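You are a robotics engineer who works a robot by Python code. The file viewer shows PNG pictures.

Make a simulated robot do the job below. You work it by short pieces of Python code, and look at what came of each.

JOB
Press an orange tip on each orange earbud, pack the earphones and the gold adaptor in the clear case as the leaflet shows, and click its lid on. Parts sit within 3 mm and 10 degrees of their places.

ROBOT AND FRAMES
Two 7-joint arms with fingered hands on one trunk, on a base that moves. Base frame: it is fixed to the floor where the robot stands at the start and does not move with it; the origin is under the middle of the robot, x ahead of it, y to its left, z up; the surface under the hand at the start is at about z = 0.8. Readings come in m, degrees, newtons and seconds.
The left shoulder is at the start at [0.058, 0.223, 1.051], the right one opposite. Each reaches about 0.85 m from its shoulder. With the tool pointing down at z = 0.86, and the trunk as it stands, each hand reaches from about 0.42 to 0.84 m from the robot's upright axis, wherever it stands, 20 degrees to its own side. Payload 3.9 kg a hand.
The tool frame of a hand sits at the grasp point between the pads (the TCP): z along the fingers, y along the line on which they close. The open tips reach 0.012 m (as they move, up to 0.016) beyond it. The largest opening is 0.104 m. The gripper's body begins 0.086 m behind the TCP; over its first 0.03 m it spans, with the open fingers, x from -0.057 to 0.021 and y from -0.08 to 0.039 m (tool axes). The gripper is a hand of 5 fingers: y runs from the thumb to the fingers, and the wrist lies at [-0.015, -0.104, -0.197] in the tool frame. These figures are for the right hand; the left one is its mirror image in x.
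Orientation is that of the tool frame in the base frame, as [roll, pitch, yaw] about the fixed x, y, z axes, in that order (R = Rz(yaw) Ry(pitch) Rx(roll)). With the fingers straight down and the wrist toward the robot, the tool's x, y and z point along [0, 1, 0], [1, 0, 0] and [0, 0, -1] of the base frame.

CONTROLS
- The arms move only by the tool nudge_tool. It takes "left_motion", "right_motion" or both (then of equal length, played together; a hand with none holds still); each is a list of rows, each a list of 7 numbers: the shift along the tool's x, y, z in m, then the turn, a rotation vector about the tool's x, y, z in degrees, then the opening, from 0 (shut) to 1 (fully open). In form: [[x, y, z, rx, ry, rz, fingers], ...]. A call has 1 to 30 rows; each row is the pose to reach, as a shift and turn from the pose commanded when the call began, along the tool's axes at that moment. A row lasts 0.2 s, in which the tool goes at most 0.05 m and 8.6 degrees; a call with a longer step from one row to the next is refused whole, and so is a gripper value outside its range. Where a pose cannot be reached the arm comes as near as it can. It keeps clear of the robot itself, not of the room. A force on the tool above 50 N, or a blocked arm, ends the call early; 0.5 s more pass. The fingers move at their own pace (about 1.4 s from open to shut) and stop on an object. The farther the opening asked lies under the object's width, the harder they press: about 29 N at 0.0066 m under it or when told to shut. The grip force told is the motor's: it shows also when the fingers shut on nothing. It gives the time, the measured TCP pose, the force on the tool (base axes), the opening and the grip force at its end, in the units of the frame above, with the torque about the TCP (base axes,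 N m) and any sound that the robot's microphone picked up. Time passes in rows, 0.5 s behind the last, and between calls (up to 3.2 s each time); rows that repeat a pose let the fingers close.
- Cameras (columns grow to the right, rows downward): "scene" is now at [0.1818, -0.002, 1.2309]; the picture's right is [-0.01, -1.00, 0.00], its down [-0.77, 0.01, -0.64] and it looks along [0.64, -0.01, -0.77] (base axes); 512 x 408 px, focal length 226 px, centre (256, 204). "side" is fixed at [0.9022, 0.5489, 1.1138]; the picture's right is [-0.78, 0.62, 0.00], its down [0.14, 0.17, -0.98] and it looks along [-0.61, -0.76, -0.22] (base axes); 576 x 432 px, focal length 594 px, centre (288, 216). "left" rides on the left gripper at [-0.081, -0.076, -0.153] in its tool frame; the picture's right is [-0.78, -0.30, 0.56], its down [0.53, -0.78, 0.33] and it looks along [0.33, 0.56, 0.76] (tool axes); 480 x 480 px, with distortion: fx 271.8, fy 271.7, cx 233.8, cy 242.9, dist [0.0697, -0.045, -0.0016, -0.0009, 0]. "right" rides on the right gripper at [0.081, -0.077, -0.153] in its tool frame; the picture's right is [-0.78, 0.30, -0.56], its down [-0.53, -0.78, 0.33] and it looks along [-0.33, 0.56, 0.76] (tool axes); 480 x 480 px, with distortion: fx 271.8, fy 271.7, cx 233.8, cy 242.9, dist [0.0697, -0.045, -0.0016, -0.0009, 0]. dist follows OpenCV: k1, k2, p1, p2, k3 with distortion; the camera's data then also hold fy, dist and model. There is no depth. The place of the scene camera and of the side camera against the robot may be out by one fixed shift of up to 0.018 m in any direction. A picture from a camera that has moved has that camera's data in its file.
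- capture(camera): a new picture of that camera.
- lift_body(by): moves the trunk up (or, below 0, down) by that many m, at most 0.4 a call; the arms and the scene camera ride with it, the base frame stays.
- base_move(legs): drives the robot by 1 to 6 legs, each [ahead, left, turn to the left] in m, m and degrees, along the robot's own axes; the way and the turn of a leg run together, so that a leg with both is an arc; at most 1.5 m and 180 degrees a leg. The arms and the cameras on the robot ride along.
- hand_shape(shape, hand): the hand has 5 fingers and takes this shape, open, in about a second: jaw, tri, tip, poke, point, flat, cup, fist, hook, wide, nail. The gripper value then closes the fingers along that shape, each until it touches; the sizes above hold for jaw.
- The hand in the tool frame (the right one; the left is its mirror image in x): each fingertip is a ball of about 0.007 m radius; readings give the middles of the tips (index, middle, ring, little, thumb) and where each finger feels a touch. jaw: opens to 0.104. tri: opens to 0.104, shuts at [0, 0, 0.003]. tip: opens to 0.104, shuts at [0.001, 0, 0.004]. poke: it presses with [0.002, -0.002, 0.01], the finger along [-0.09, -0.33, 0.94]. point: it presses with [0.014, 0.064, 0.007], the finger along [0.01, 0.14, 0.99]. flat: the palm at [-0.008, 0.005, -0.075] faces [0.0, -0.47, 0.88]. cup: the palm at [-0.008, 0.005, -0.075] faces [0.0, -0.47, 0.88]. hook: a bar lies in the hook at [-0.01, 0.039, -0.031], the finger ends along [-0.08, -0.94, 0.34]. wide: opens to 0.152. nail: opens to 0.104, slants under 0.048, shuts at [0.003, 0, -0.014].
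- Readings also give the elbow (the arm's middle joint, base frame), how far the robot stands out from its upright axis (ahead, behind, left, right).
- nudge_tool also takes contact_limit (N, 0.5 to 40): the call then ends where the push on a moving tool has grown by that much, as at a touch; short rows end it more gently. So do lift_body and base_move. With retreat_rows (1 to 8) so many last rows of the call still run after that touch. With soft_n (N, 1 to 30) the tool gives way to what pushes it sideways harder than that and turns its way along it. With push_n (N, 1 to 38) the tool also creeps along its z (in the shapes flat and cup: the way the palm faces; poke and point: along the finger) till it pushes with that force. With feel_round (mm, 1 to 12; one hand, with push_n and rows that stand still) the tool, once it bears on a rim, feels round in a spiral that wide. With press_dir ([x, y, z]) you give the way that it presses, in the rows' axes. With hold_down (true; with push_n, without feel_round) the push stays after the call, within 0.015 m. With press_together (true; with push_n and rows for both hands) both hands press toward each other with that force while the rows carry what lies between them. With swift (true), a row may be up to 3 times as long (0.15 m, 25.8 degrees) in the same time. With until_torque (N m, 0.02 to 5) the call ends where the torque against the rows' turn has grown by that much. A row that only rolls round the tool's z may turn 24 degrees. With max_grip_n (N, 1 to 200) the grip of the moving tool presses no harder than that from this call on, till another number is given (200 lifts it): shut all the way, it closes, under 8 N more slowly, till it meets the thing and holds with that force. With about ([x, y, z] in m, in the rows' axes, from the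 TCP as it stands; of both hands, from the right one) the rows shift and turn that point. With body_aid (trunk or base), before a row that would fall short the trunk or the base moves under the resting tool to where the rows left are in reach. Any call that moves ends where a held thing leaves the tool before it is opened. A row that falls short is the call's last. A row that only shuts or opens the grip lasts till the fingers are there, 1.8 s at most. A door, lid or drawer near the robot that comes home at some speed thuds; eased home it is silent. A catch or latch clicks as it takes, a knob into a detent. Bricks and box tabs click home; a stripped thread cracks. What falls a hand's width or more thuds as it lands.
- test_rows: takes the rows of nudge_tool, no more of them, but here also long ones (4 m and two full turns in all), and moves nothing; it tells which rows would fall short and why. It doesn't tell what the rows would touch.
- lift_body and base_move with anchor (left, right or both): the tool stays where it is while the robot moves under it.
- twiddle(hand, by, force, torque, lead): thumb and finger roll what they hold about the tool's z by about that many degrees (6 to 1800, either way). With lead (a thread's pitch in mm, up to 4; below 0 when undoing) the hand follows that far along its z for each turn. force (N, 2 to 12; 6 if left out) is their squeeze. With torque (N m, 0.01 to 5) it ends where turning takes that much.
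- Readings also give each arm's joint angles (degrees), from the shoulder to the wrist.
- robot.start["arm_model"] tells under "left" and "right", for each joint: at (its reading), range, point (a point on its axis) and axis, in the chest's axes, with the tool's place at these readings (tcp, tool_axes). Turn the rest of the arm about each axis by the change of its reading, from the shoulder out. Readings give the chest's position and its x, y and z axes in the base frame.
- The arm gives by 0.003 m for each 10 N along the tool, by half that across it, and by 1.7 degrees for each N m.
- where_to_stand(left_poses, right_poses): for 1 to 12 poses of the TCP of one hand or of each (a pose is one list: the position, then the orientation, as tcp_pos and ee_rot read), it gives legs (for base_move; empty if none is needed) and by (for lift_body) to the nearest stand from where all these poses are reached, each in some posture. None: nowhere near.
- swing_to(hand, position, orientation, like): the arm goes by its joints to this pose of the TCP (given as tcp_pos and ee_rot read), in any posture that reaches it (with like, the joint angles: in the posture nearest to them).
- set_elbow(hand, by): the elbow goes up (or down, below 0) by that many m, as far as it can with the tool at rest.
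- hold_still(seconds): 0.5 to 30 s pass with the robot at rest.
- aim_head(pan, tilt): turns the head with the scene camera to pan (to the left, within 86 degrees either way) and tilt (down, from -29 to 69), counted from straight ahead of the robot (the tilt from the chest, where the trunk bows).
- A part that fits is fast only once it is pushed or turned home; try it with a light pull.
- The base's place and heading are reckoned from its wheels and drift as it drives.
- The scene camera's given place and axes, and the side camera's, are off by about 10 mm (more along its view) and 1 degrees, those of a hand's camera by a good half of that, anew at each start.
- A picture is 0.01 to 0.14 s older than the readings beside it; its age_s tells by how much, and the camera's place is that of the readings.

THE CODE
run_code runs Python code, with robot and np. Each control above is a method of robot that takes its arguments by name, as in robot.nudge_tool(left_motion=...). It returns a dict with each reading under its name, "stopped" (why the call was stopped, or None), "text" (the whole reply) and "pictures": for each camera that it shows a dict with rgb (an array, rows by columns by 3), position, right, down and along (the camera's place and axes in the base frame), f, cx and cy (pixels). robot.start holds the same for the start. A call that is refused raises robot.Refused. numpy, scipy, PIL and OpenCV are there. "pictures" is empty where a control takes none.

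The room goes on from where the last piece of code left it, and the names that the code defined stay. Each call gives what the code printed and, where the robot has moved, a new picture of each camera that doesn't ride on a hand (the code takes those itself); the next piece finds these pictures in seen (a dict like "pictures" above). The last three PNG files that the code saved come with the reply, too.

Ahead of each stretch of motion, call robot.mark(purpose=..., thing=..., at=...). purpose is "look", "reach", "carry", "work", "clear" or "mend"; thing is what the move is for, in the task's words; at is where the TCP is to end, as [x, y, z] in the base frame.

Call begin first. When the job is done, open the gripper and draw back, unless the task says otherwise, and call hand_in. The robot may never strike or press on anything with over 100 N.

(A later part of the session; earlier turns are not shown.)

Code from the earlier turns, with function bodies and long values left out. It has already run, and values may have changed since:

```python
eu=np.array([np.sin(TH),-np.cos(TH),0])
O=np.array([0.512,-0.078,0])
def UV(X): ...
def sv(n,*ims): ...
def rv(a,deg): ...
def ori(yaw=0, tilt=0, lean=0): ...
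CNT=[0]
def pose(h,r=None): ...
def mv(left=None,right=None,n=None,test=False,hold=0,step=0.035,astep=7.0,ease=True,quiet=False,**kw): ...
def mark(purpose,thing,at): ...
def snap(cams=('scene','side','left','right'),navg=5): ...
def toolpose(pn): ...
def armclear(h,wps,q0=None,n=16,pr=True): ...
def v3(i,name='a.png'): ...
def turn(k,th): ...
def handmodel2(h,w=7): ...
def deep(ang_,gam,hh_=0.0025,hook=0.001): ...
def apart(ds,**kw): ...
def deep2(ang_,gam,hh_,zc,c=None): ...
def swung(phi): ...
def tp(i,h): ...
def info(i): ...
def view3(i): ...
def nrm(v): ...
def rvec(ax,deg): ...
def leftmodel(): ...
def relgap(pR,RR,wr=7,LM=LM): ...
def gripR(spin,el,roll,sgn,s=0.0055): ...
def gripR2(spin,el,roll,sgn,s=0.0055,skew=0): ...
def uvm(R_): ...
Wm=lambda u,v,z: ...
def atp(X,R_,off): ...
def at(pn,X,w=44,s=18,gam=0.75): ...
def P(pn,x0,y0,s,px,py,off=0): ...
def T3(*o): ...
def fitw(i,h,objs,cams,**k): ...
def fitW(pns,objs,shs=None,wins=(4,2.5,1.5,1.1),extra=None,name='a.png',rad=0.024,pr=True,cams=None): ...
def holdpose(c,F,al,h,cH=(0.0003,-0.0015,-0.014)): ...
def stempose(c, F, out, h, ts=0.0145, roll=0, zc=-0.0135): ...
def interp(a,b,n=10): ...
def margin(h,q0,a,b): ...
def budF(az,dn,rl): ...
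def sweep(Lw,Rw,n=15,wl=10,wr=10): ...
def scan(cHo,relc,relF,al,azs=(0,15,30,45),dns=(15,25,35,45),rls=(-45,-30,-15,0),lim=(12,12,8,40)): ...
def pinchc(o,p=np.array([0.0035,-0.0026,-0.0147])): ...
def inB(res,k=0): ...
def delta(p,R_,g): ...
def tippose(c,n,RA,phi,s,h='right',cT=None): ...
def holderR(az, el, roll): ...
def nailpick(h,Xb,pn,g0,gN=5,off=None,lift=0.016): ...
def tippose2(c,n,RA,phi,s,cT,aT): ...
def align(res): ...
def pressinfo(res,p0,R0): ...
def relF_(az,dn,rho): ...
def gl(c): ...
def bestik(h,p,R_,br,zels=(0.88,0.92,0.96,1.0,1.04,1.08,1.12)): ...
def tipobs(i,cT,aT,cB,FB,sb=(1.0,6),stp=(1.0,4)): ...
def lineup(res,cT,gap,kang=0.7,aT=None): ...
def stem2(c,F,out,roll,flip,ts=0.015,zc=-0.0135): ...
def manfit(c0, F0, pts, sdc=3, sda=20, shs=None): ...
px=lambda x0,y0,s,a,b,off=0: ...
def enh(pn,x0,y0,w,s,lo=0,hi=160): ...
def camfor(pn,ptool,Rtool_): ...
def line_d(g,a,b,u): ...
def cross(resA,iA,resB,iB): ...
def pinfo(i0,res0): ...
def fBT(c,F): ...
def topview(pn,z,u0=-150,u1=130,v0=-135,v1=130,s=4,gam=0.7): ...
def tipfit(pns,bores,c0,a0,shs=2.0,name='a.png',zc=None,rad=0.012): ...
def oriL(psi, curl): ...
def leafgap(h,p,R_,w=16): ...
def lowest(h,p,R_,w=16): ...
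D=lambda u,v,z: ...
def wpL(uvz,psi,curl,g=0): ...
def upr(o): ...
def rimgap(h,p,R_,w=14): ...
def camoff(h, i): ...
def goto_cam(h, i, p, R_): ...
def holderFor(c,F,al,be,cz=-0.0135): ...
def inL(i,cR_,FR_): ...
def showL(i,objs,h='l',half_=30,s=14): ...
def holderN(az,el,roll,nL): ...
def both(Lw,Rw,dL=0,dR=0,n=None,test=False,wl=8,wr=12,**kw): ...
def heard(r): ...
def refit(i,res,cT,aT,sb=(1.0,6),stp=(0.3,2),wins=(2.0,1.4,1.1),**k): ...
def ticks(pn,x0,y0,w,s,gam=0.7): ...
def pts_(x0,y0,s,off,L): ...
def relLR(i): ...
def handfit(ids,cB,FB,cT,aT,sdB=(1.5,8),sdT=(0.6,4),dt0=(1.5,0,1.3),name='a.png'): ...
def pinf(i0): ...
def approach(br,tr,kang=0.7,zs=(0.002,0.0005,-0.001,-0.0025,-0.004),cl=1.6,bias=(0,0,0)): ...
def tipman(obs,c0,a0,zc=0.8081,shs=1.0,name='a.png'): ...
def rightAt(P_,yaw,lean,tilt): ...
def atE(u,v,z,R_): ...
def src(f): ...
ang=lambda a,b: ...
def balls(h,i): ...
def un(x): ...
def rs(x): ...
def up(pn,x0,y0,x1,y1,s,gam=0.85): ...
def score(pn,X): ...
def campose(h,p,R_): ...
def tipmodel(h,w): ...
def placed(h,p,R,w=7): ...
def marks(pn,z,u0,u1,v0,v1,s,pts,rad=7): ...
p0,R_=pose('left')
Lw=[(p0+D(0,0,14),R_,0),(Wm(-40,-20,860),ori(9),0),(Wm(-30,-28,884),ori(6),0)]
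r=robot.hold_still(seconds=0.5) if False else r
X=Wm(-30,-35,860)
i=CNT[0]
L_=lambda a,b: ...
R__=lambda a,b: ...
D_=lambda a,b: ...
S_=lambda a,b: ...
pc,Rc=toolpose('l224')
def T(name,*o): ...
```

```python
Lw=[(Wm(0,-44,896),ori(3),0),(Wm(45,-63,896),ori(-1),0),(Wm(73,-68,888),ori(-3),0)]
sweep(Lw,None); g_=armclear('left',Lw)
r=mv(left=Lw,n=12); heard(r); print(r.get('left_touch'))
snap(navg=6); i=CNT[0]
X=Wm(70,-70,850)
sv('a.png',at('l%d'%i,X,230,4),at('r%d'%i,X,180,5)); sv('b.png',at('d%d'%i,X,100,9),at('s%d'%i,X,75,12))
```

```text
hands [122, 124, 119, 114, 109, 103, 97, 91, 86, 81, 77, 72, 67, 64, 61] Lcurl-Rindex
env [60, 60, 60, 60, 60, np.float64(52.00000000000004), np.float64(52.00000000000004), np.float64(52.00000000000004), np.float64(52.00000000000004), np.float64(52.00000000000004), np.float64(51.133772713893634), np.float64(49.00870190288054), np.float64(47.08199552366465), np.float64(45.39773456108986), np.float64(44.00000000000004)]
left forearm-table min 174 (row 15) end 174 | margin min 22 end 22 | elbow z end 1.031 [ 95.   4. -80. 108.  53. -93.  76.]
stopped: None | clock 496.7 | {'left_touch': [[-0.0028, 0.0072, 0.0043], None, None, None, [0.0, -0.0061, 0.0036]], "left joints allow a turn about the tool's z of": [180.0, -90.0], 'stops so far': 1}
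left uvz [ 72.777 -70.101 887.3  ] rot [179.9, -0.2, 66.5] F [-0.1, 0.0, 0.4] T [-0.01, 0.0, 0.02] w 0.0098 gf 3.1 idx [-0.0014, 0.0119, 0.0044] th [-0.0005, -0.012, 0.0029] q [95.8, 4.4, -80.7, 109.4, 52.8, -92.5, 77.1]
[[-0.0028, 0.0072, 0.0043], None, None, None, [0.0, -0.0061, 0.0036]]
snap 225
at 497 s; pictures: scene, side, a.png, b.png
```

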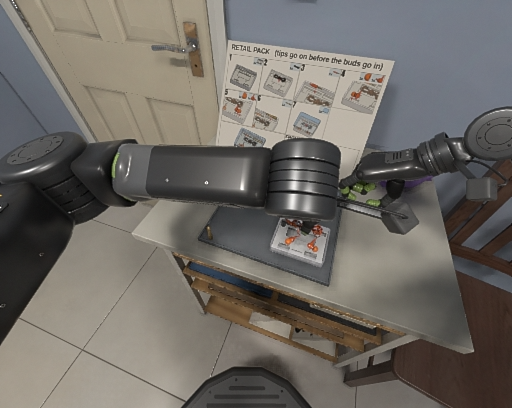

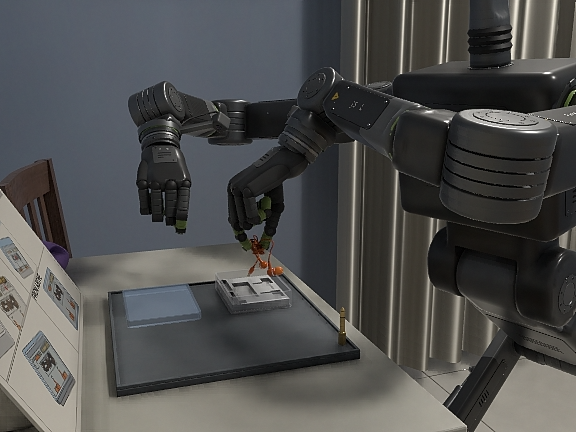

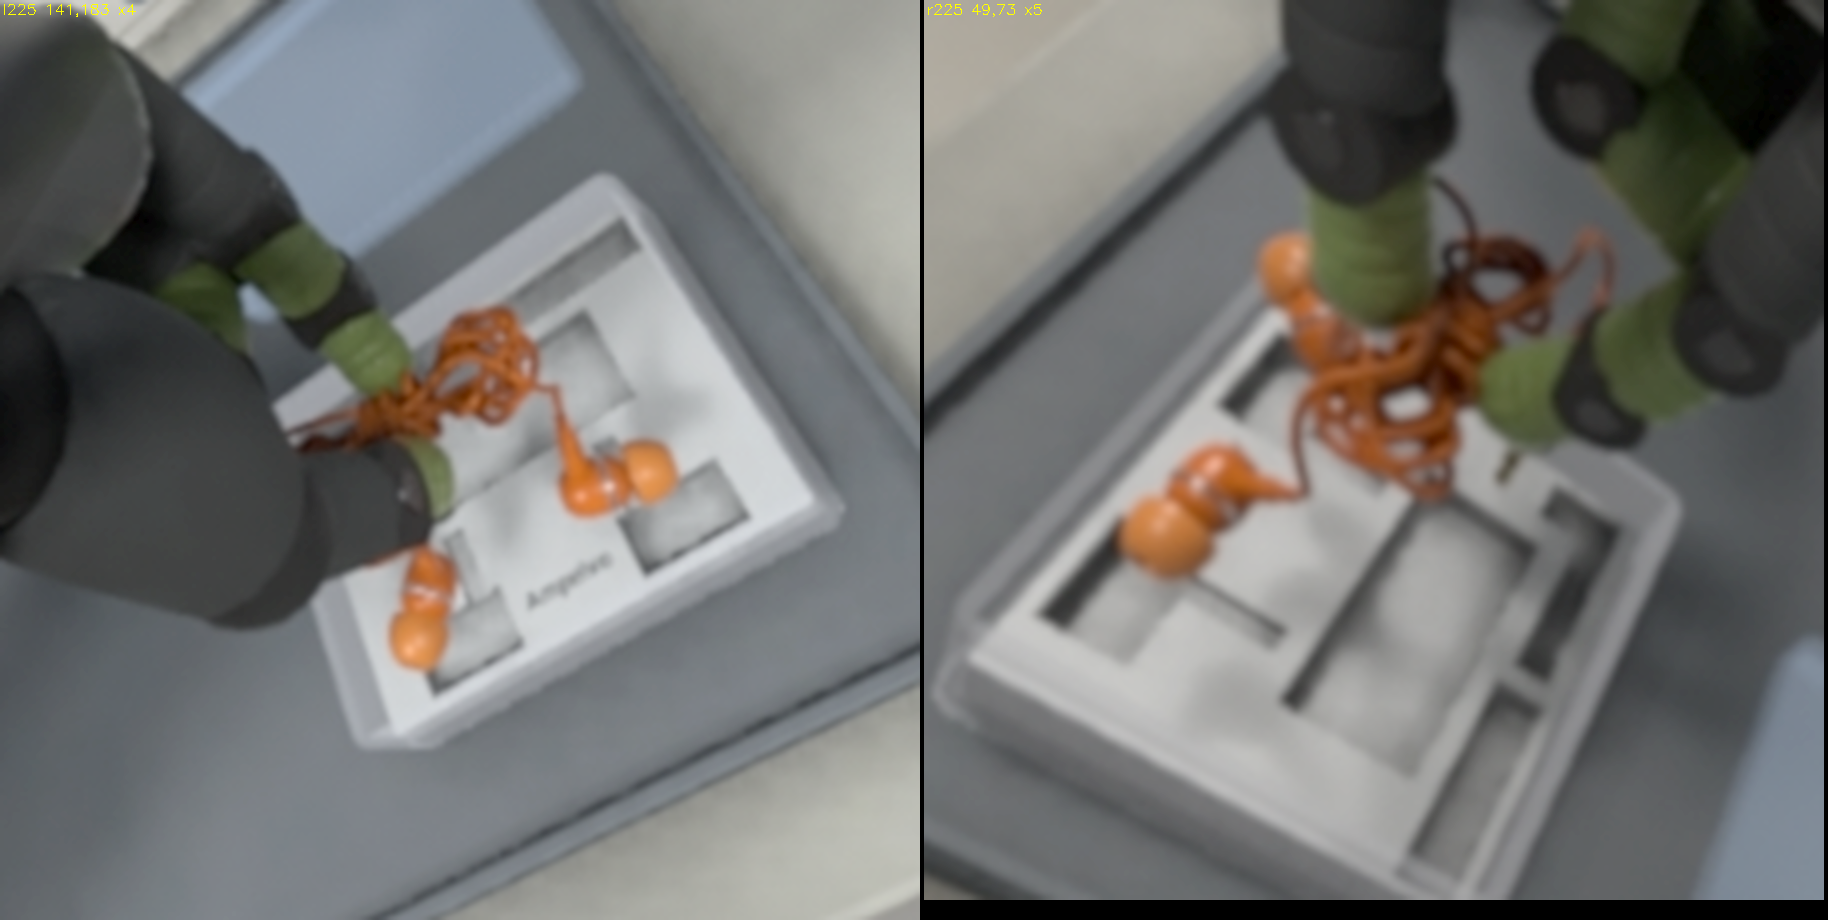

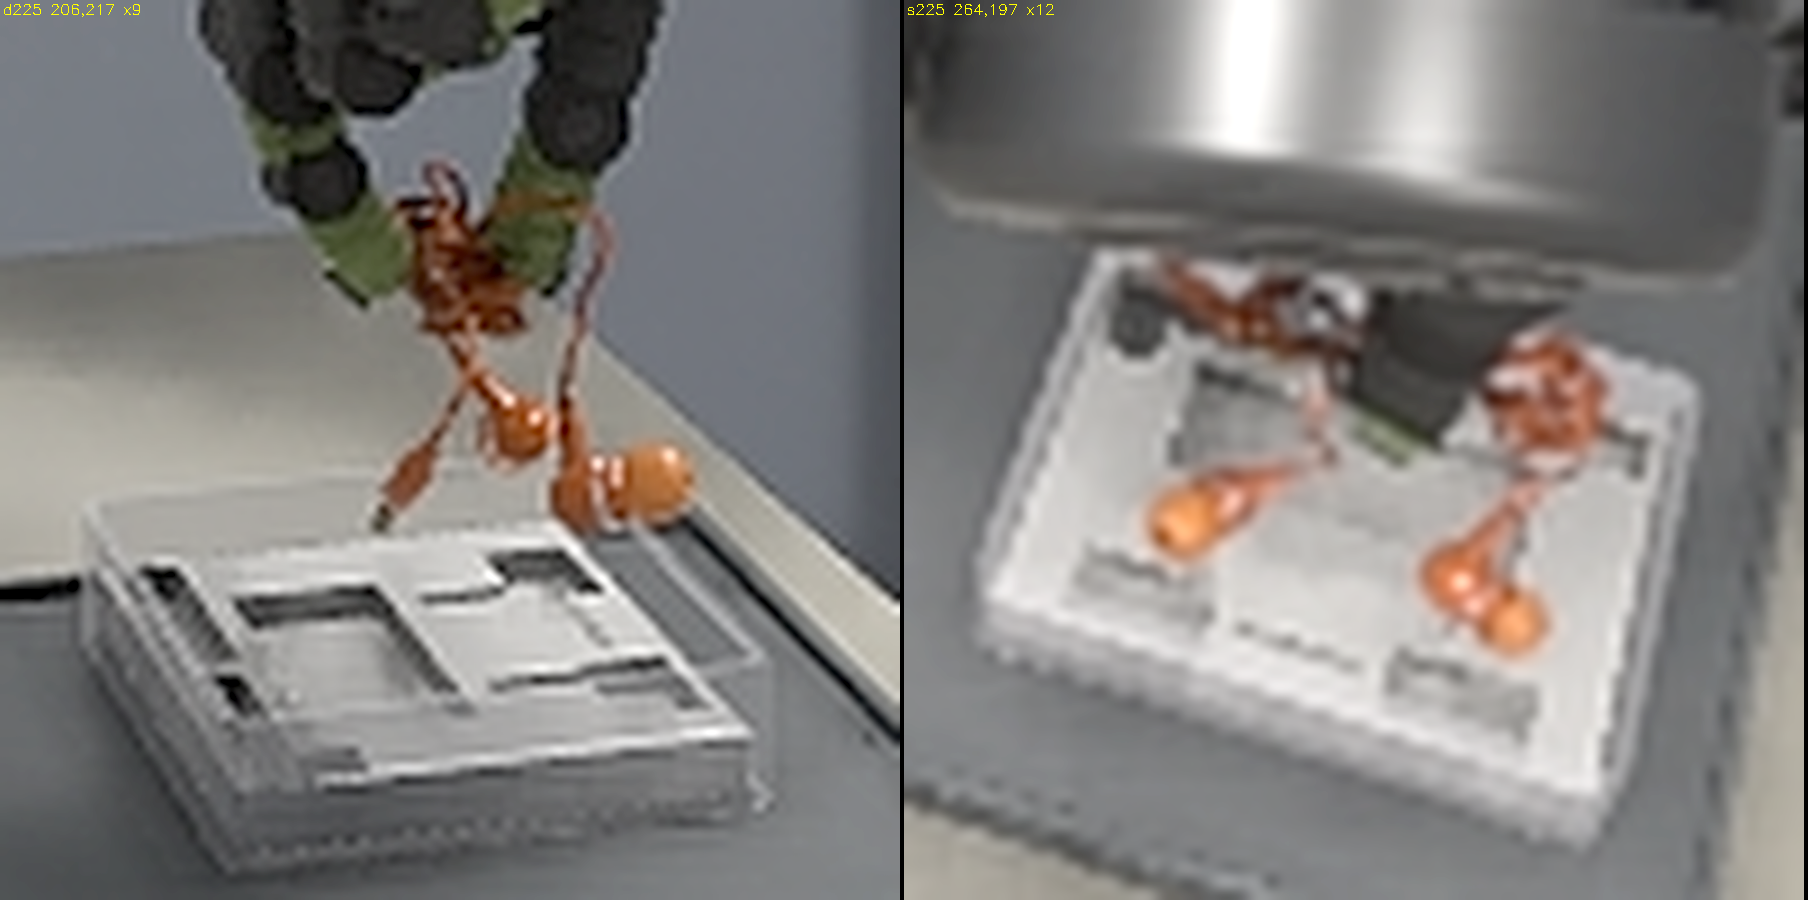

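```python
L_=lambda a,b:P('l225',141,183,4,a,b); R__=lambda a,b:P('r225',49,73,5,a,b,924); D_=lambda a,b:P('d225',206,217,9,a,b); S_=lambda a,b:P('s225',264,197,12,a,b,904)
pc,Rc=toolpose('l225'); print('TCP',UV(pc)*1000)
rh=T('Rhead',L_(590,488),R__(1215,482),D_(522,430),S_(1455,575))
rt_=T('Rtip',L_(648,470),R__(1167,535),S_(1515,622))
lh=T('Lhead',L_(430,572),R__(1325,340),D_(582,495),S_(1235,505))
lt=T('Ltip',L_(418,637),R__(1290,268),D_(655,482),S_(1185,522))
pp=T('pin tip',R__(1502,480),D_(377,527))
pr_=T('plug rear',R__(1603,300),D_(440,440))
hb=T('hank big',L_(485,365),R__(1395,432),S_(1548,395))
hs=T('hank small',R__(1502,285),S_(1305,315))
sv('a.png',topview('r225',880,20,125,-110,-30,9),topview('l225',880,20,125,-110,-30,9))
```

```text
TCP [ 73.153 -69.857 886.258]
Rhead [ 90.1 -86.2 847.1] [[-0.4, -0.7], [0.2, -0.6], [-0.3, -0.0], [-0.0, 0.5]]
    rel [ 17.  -16.3 -39.2]
Rtip [101.  -87.6 843. ] [[-0.1, -0.7], [-0.7, -0.2], [-0.2, -0.0]]
    rel [ 27.8 -17.7 -43.2]
Lhead [ 52.5 -85.7 848. ] [[0.5, 1.0], [1.1, 0.2], [-0.1, -0.1], [0.1, 0.1]]
    rel [-20.6 -15.8 -38.3]
Ltip [ 46.2 -95.5 851.1] [[-0.5, -0.0], [1.3, -0.1], [-0.2, -0.1], [0.1, 0.8]]
    rel [-27.  -25.6 -35.1]
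pin tip [ 53.9 -52.4 845.7] [[-0.4, -0.4], [-0.3, 0.1]]
    rel [-19.3  17.4 -40.5]
plug rear [ 25.1 -54.6 868.4] [[-0.7, -1.0], [-0.7, 0.2]]
    rel [-48.1  15.2 -17.9]
hank big [ 94.1 -69.3 880.6] [[0.2, -2.2], [-1.2, -0.7], [-0.6, 0.1]]
    rel [20.9  0.6 -5.7]
hank small [ 54.9 -67.7 880.7] [[0.1, -0.0], [0.0, 0.0]]
    rel [-18.2   2.2  -5.5]
at 497 s; pictures: a.png
```

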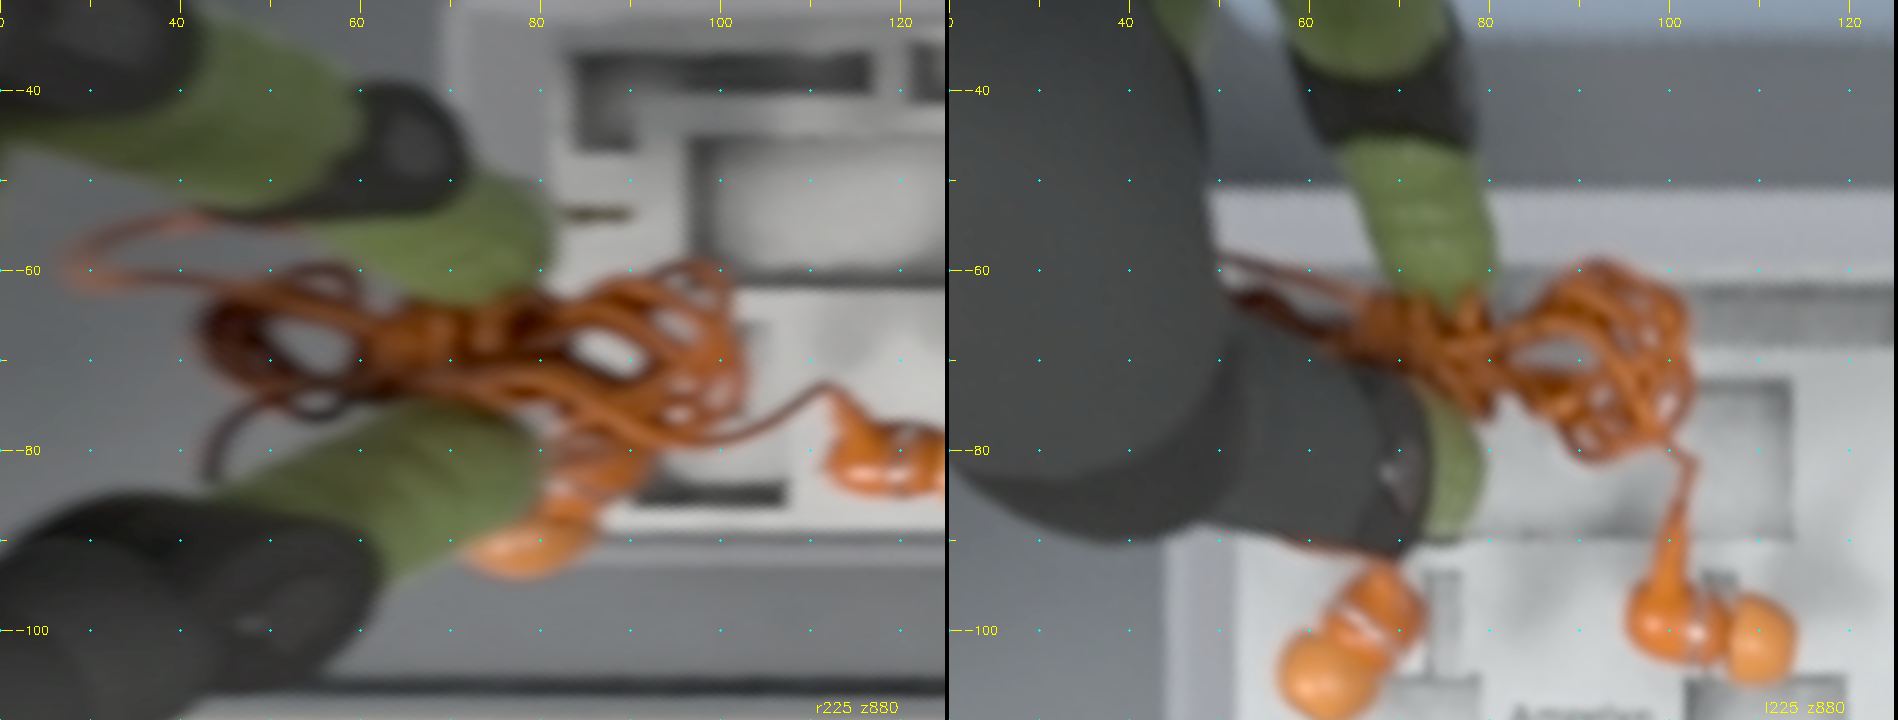

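```python
RK=ori(-2)
def gl(u,v,z,R_=None,i=225): return goto_cam('left',i,Wm(u,v,z),RK if R_ is None else R_)+(0,)
r=mv(left=[gl(73,-70.8,876),gl(73,-70.8,861)],n=7); heard(r); print(r.get('left_touch'))
snap(navg=5); i=CNT[0]
X=Wm(70,-66,830)
sv('a.png',at('l%d'%i,X,190,5),at('r%d'%i,X,150,6)); sv('b.png',at('d%d'%i,X,100,9),at('s%d'%i,X,75,12))
```

```text
stopped: None | clock 499.2 | {'left_touch': [[-0.0027, 0.007, 0.004], None, None, None, [0.0004, -0.0063, 0.003]], "left joints allow a turn about the tool's z of": [190.0, -100.0], 'stops so far': 1}
left uvz [ 73.257 -70.24  863.1  ] rot [180.0, -0.1, 66.5] F [0.4, 0.0, -1.1] T [-0.02, 0.02, -0.01] w 0.0098 gf 2.8 idx [-0.0014, 0.0119, 0.0044] th [-0.0005, -0.012, 0.0029] q [93.3, 4.9, -83.1, 110.0, 49.8, -91.0, 77.9]
[[-0.0027, 0.007, 0.004], None, None, None, [0.0004, -0.0063, 0.003]]
snap 226
at 499 s; pictures: scene, side, a.png, b.png
```

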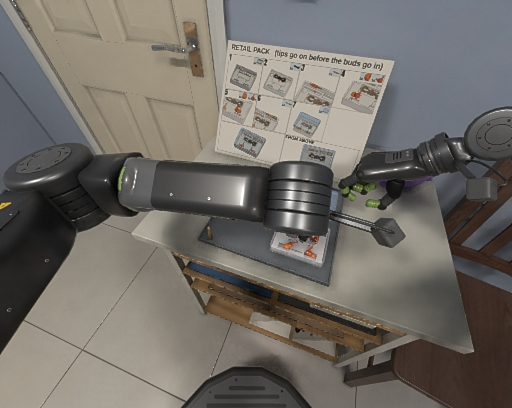

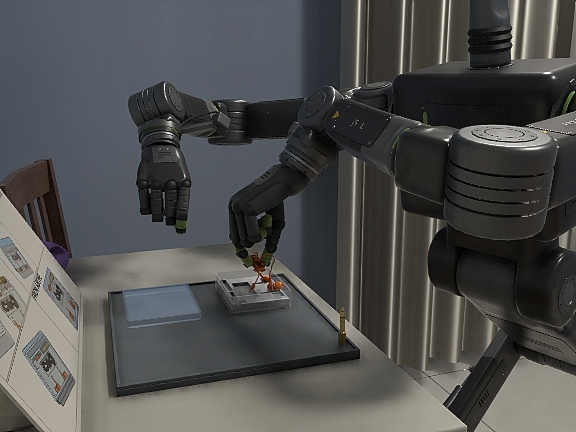

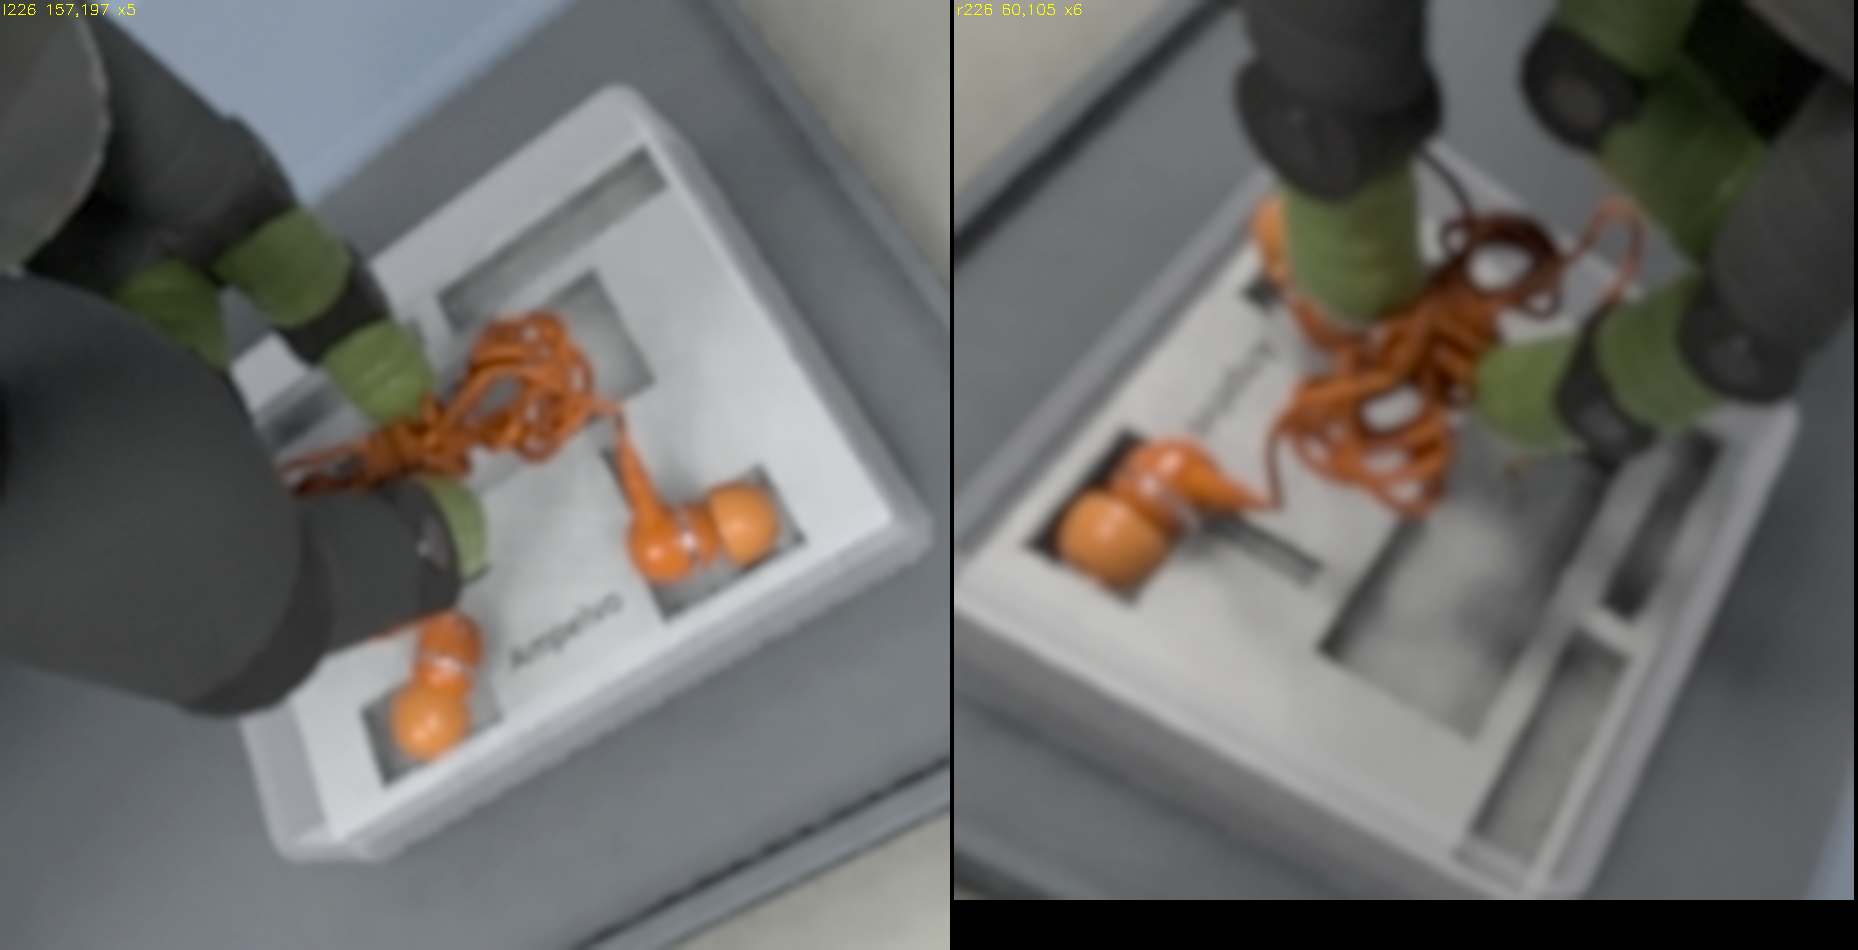

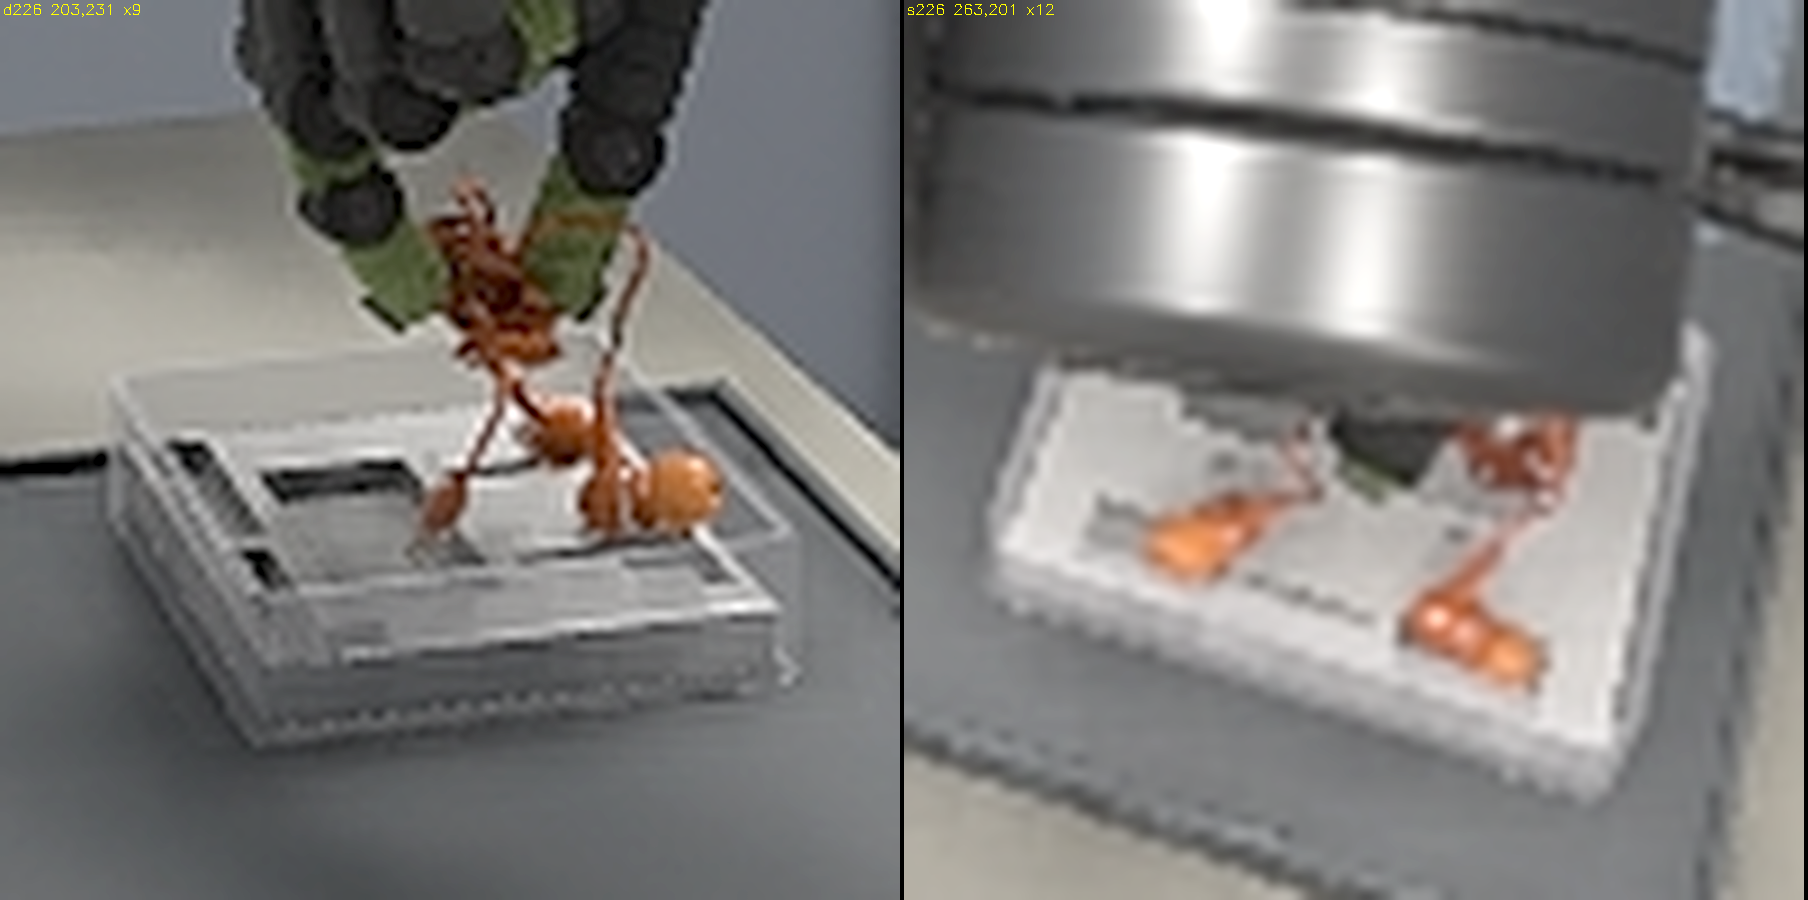

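```python
L_=lambda a,b:P('l226',157,197,5,a,b); R__=lambda a,b:P('r226',60,105,6,a,b,954); D_=lambda a,b:P('d226',203,231,9,a,b); S_=lambda a,b:P('s226',263,201,12,a,b,904)
pc,Rc=toolpose('l226'); print('TCP',UV(pc)*1000)
rh=T('Rhead',L_(665,545),R__(1165,478),D_(565,432),S_(1437,618))
rt_=T('Rtip',L_(742,522),R__(1112,537),S_(1510,660))
lh=T('Lhead',L_(450,645),D_(612,503),S_(1235,520))
lt=T('Ltip',L_(430,722),R__(1290,235),D_(682,492),S_(1185,547))
pp=T('pin tip',R__(1515,472),D_(415,550))
```

```text
TCP [ 73.068 -69.894 862.266]
Rhead [ 90.9 -89.1 824. ] [[0.1, 1.0], [0.6, -0.4], [-0.1, 0.3], [0.4, -0.0]]
    rel [ 17.8 -19.2 -38.3]
Rtip [102.9 -90.6 821.5] [[0.3, -0.1], [-1.2, 0.1], [-0.3, -0.5]]
    rel [ 29.8 -20.7 -40.7]
Lhead [ 52.3 -85.2 826.1] [[0.2, 0.3], [-0.5, -0.2], [-0.2, 0.2]]
    rel [-20.7 -15.3 -36.1]
Ltip [ 45.9 -95.2 829. ] [[0.3, 0.3], [0.4, 0.2], [-0.3, -0.2], [-0.2, 0.1]]
    rel [-27.2 -25.3 -33.3]
pin tip [ 53.4 -53.3 821.2] [[-0.5, -0.6], [-0.5, 0.1]]
    rel [-19.7  16.5 -41.1]
at 499 s; pictures: none, as the robot has not moved
```

```python
Lw=[gl(73,-67,857.5,rv(eu,13)@RK,226),gl(73,-55,855,rv(eu,25)@RK,226)]
sweep(Lw,None); g_=armclear('left',Lw)
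if g_[1]>10:
    r=mv(left=Lw,n=8); heard(r); print(r.get('left_touch'))
    snap(navg=5); i=CNT[0]
    X=Wm(70,-62,828)
    sv('a.png',at('l%d'%i,X,190,5),at('r%d'%i,X,150,6)); sv('b.png',at('d%d'%i,X,100,9),at('s%d'%i,X,75,12))
```

```text
hands [61, 62, 64, 65, 66, 67, 68, 68, 68, 67, 67, 66, 66, 66, 66] Lindex-Rindex
env [np.float64(18.89191117721911), np.float64(18.213615311426512), np.float64(17.35013742158187), np.float64(16.400941024575232), np.float64(15.386853767501707), np.float64(14.328576572362639), np.float64(13.246584162326712), np.float64(12.24481032664071), np.float64(11.489328893863338), np.float64(10.7608262472223), np.float64(10.072360787636514), np.float64(9.43643849813036), np.float64(8.865045241708614), np.float64(8.369726521403997), np.float64(7.961716802911023)]
left forearm-table min 148 (row 15) end 148 | margin min 23 end 23 | elbow z end 1.002 [ 91.   6. -96. 119.  18. -91.  91.]
stopped: None | clock 501.1 | {'left_touch': [[-0.0037, 0.0073, 0.0039], None, None, None, [-0.0001, -0.0057, 0.0036]], "left joints allow a turn about the tool's z of": [80.0, -80.0], 'stops so far': 1}
left uvz [ 73.655 -56.299 854.3  ] rot [155.3, -0.8, 67.7] F [0.2, 0.6, 0.1] T [0.0, -0.03, 0.04] w 0.0098 gf 3.1 idx [-0.0014, 0.0119, 0.0044] th [-0.0005, -0.012, 0.0029] q [90.9, 6.1, -95.6, 120.3, 17.6, -91.8, 91.7]
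[[-0.0037, 0.0073, 0.0039], None, None, None, [-0.0001, -0.0057, 0.0036]]
snap 227
at 501 s; pictures: scene, side, a.png, b.png
```

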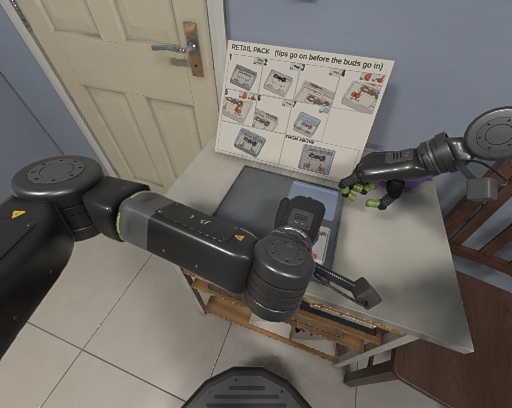

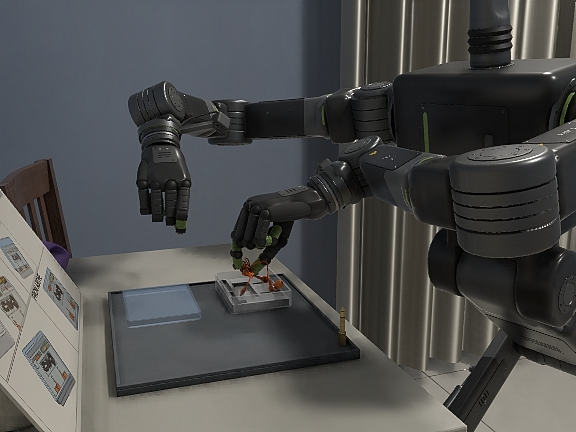

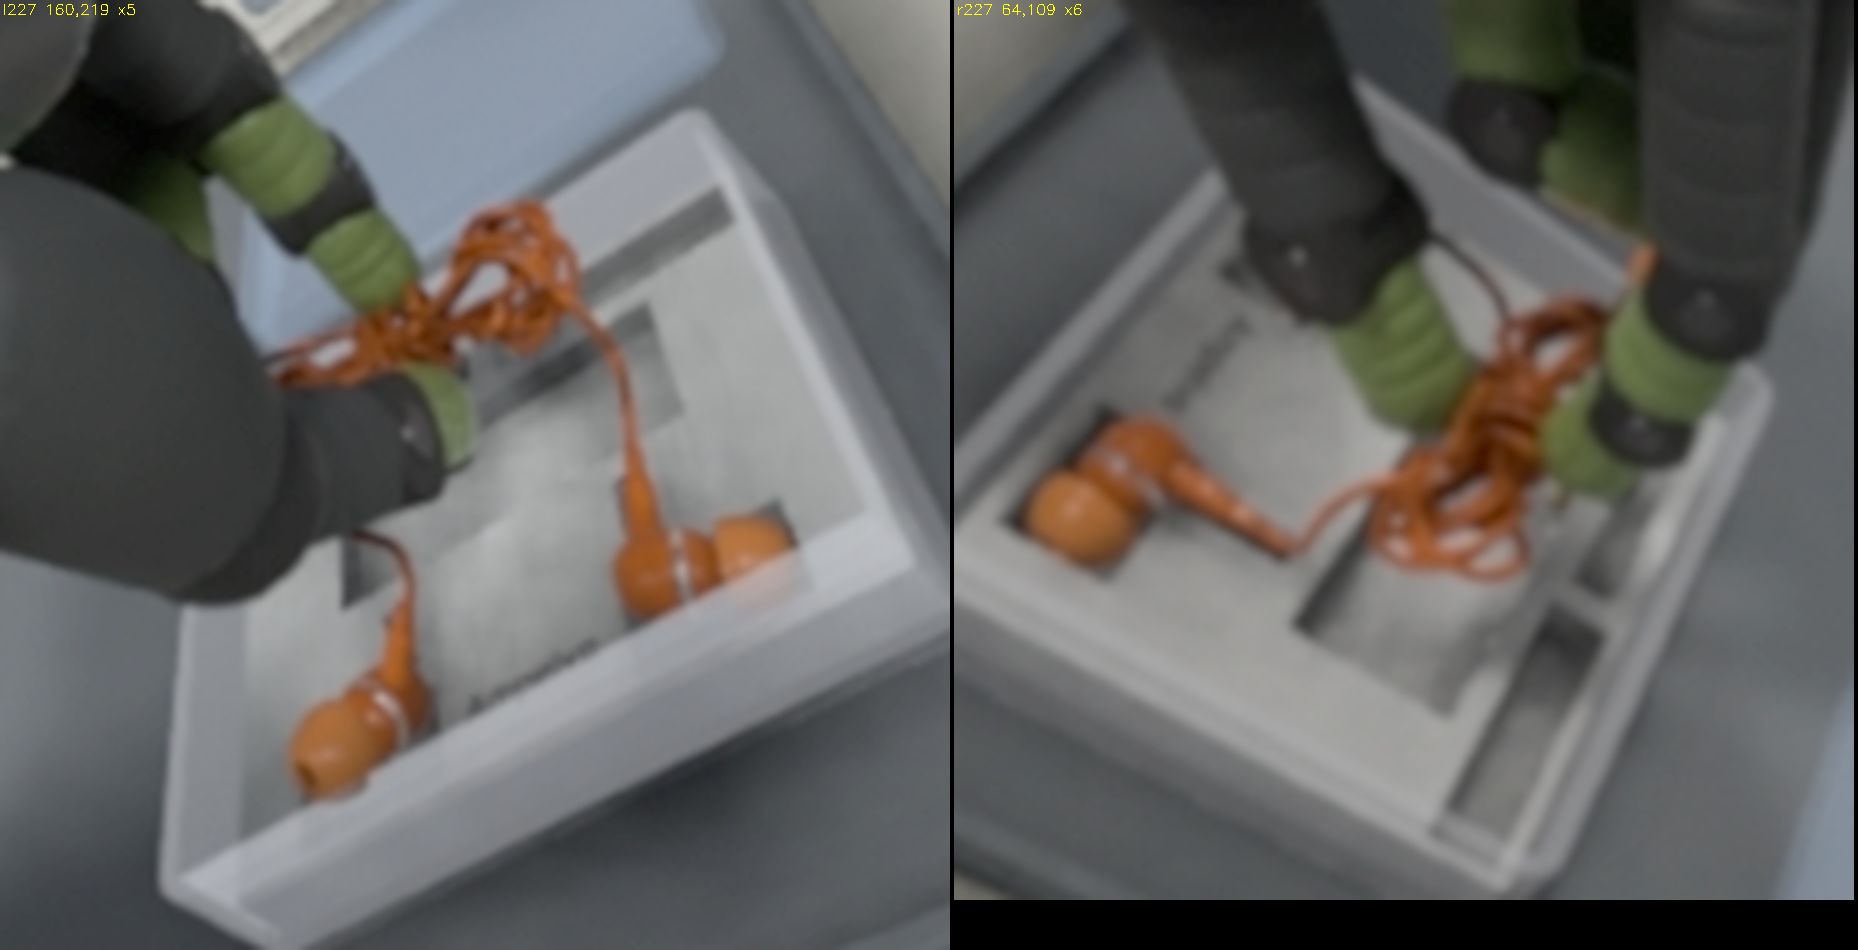

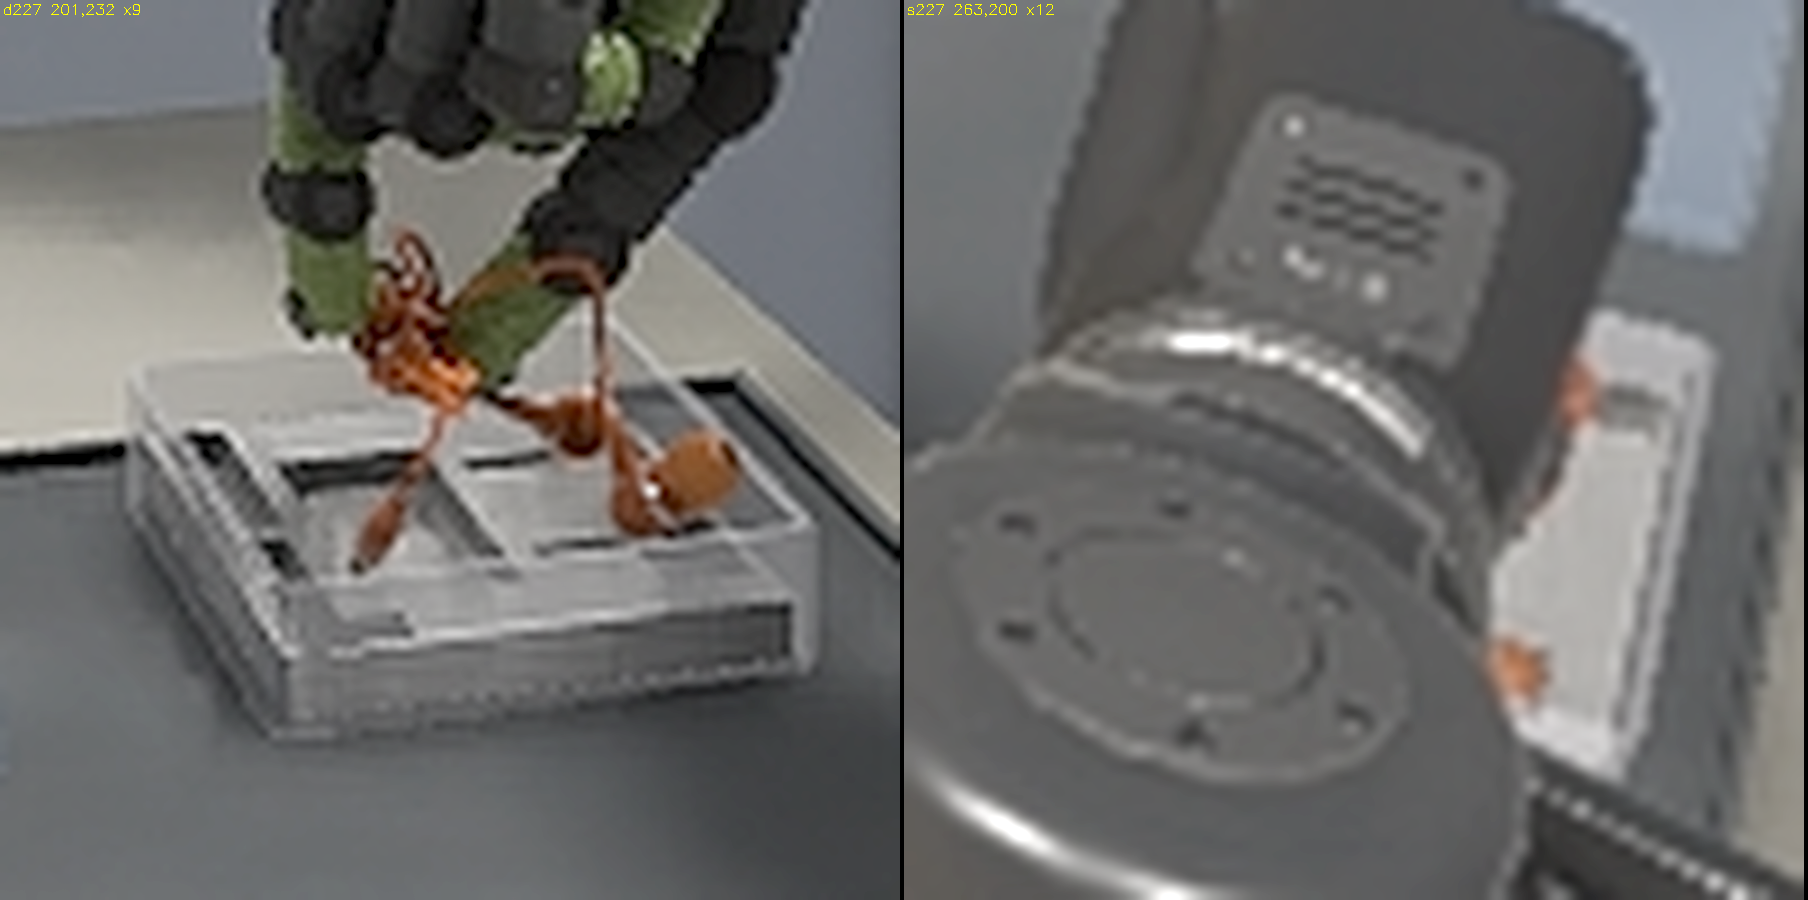

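```python
L_=lambda a,b:P('l227',160,219,5,a,b); R__=lambda a,b:P('r227',64,109,6,a,b,954); D_=lambda a,b:P('d227',201,232,9,a,b)
pc,Rc=toolpose('l227'); print('TCP',UV(pc)*1000)
rh=T('Rhead',L_(655,572),R__(1145,458),D_(577,427))
lh=T('Lhead',L_(395,705),D_(640,503))
lt=T('Ltip',L_(335,752),D_(700,470))
pp=T('pin tip',R__(1560,500),D_(355,572))
sv('a.png',ticks('r227',140,160,60,15,0.9),ticks('d227',225,272,36,25,0.9))
sv('b.png',topview('r227',819.5,10,125,-105,-15,9))
```

```text
TCP [ 73.36 -55.74 854.94]
Rhead [ 91.5 -88.3 823.8] [[0.3, 0.6], [0.3, 0.1], [-0.1, -0.1]]
    rel [ 18.1 -32.6 -31.1]
Lhead [ 49.4 -87.  824.9] [[0.0, -0.5], [0.2, 0.1]]
    rel [-24.  -31.3 -30. ]
Ltip [ 43.9 -94.9 831.5] [[-0.0, 0.1], [-0.0, -0.0]]
    rel [-29.4 -39.2 -23.4]
pin tip [ 51.9 -40.3 818.2] [[-0.6, -0.6], [-0.5, 0.1]]
    rel [-21.5  15.4 -36.7]
at 501 s; pictures: a.png, b.png
```

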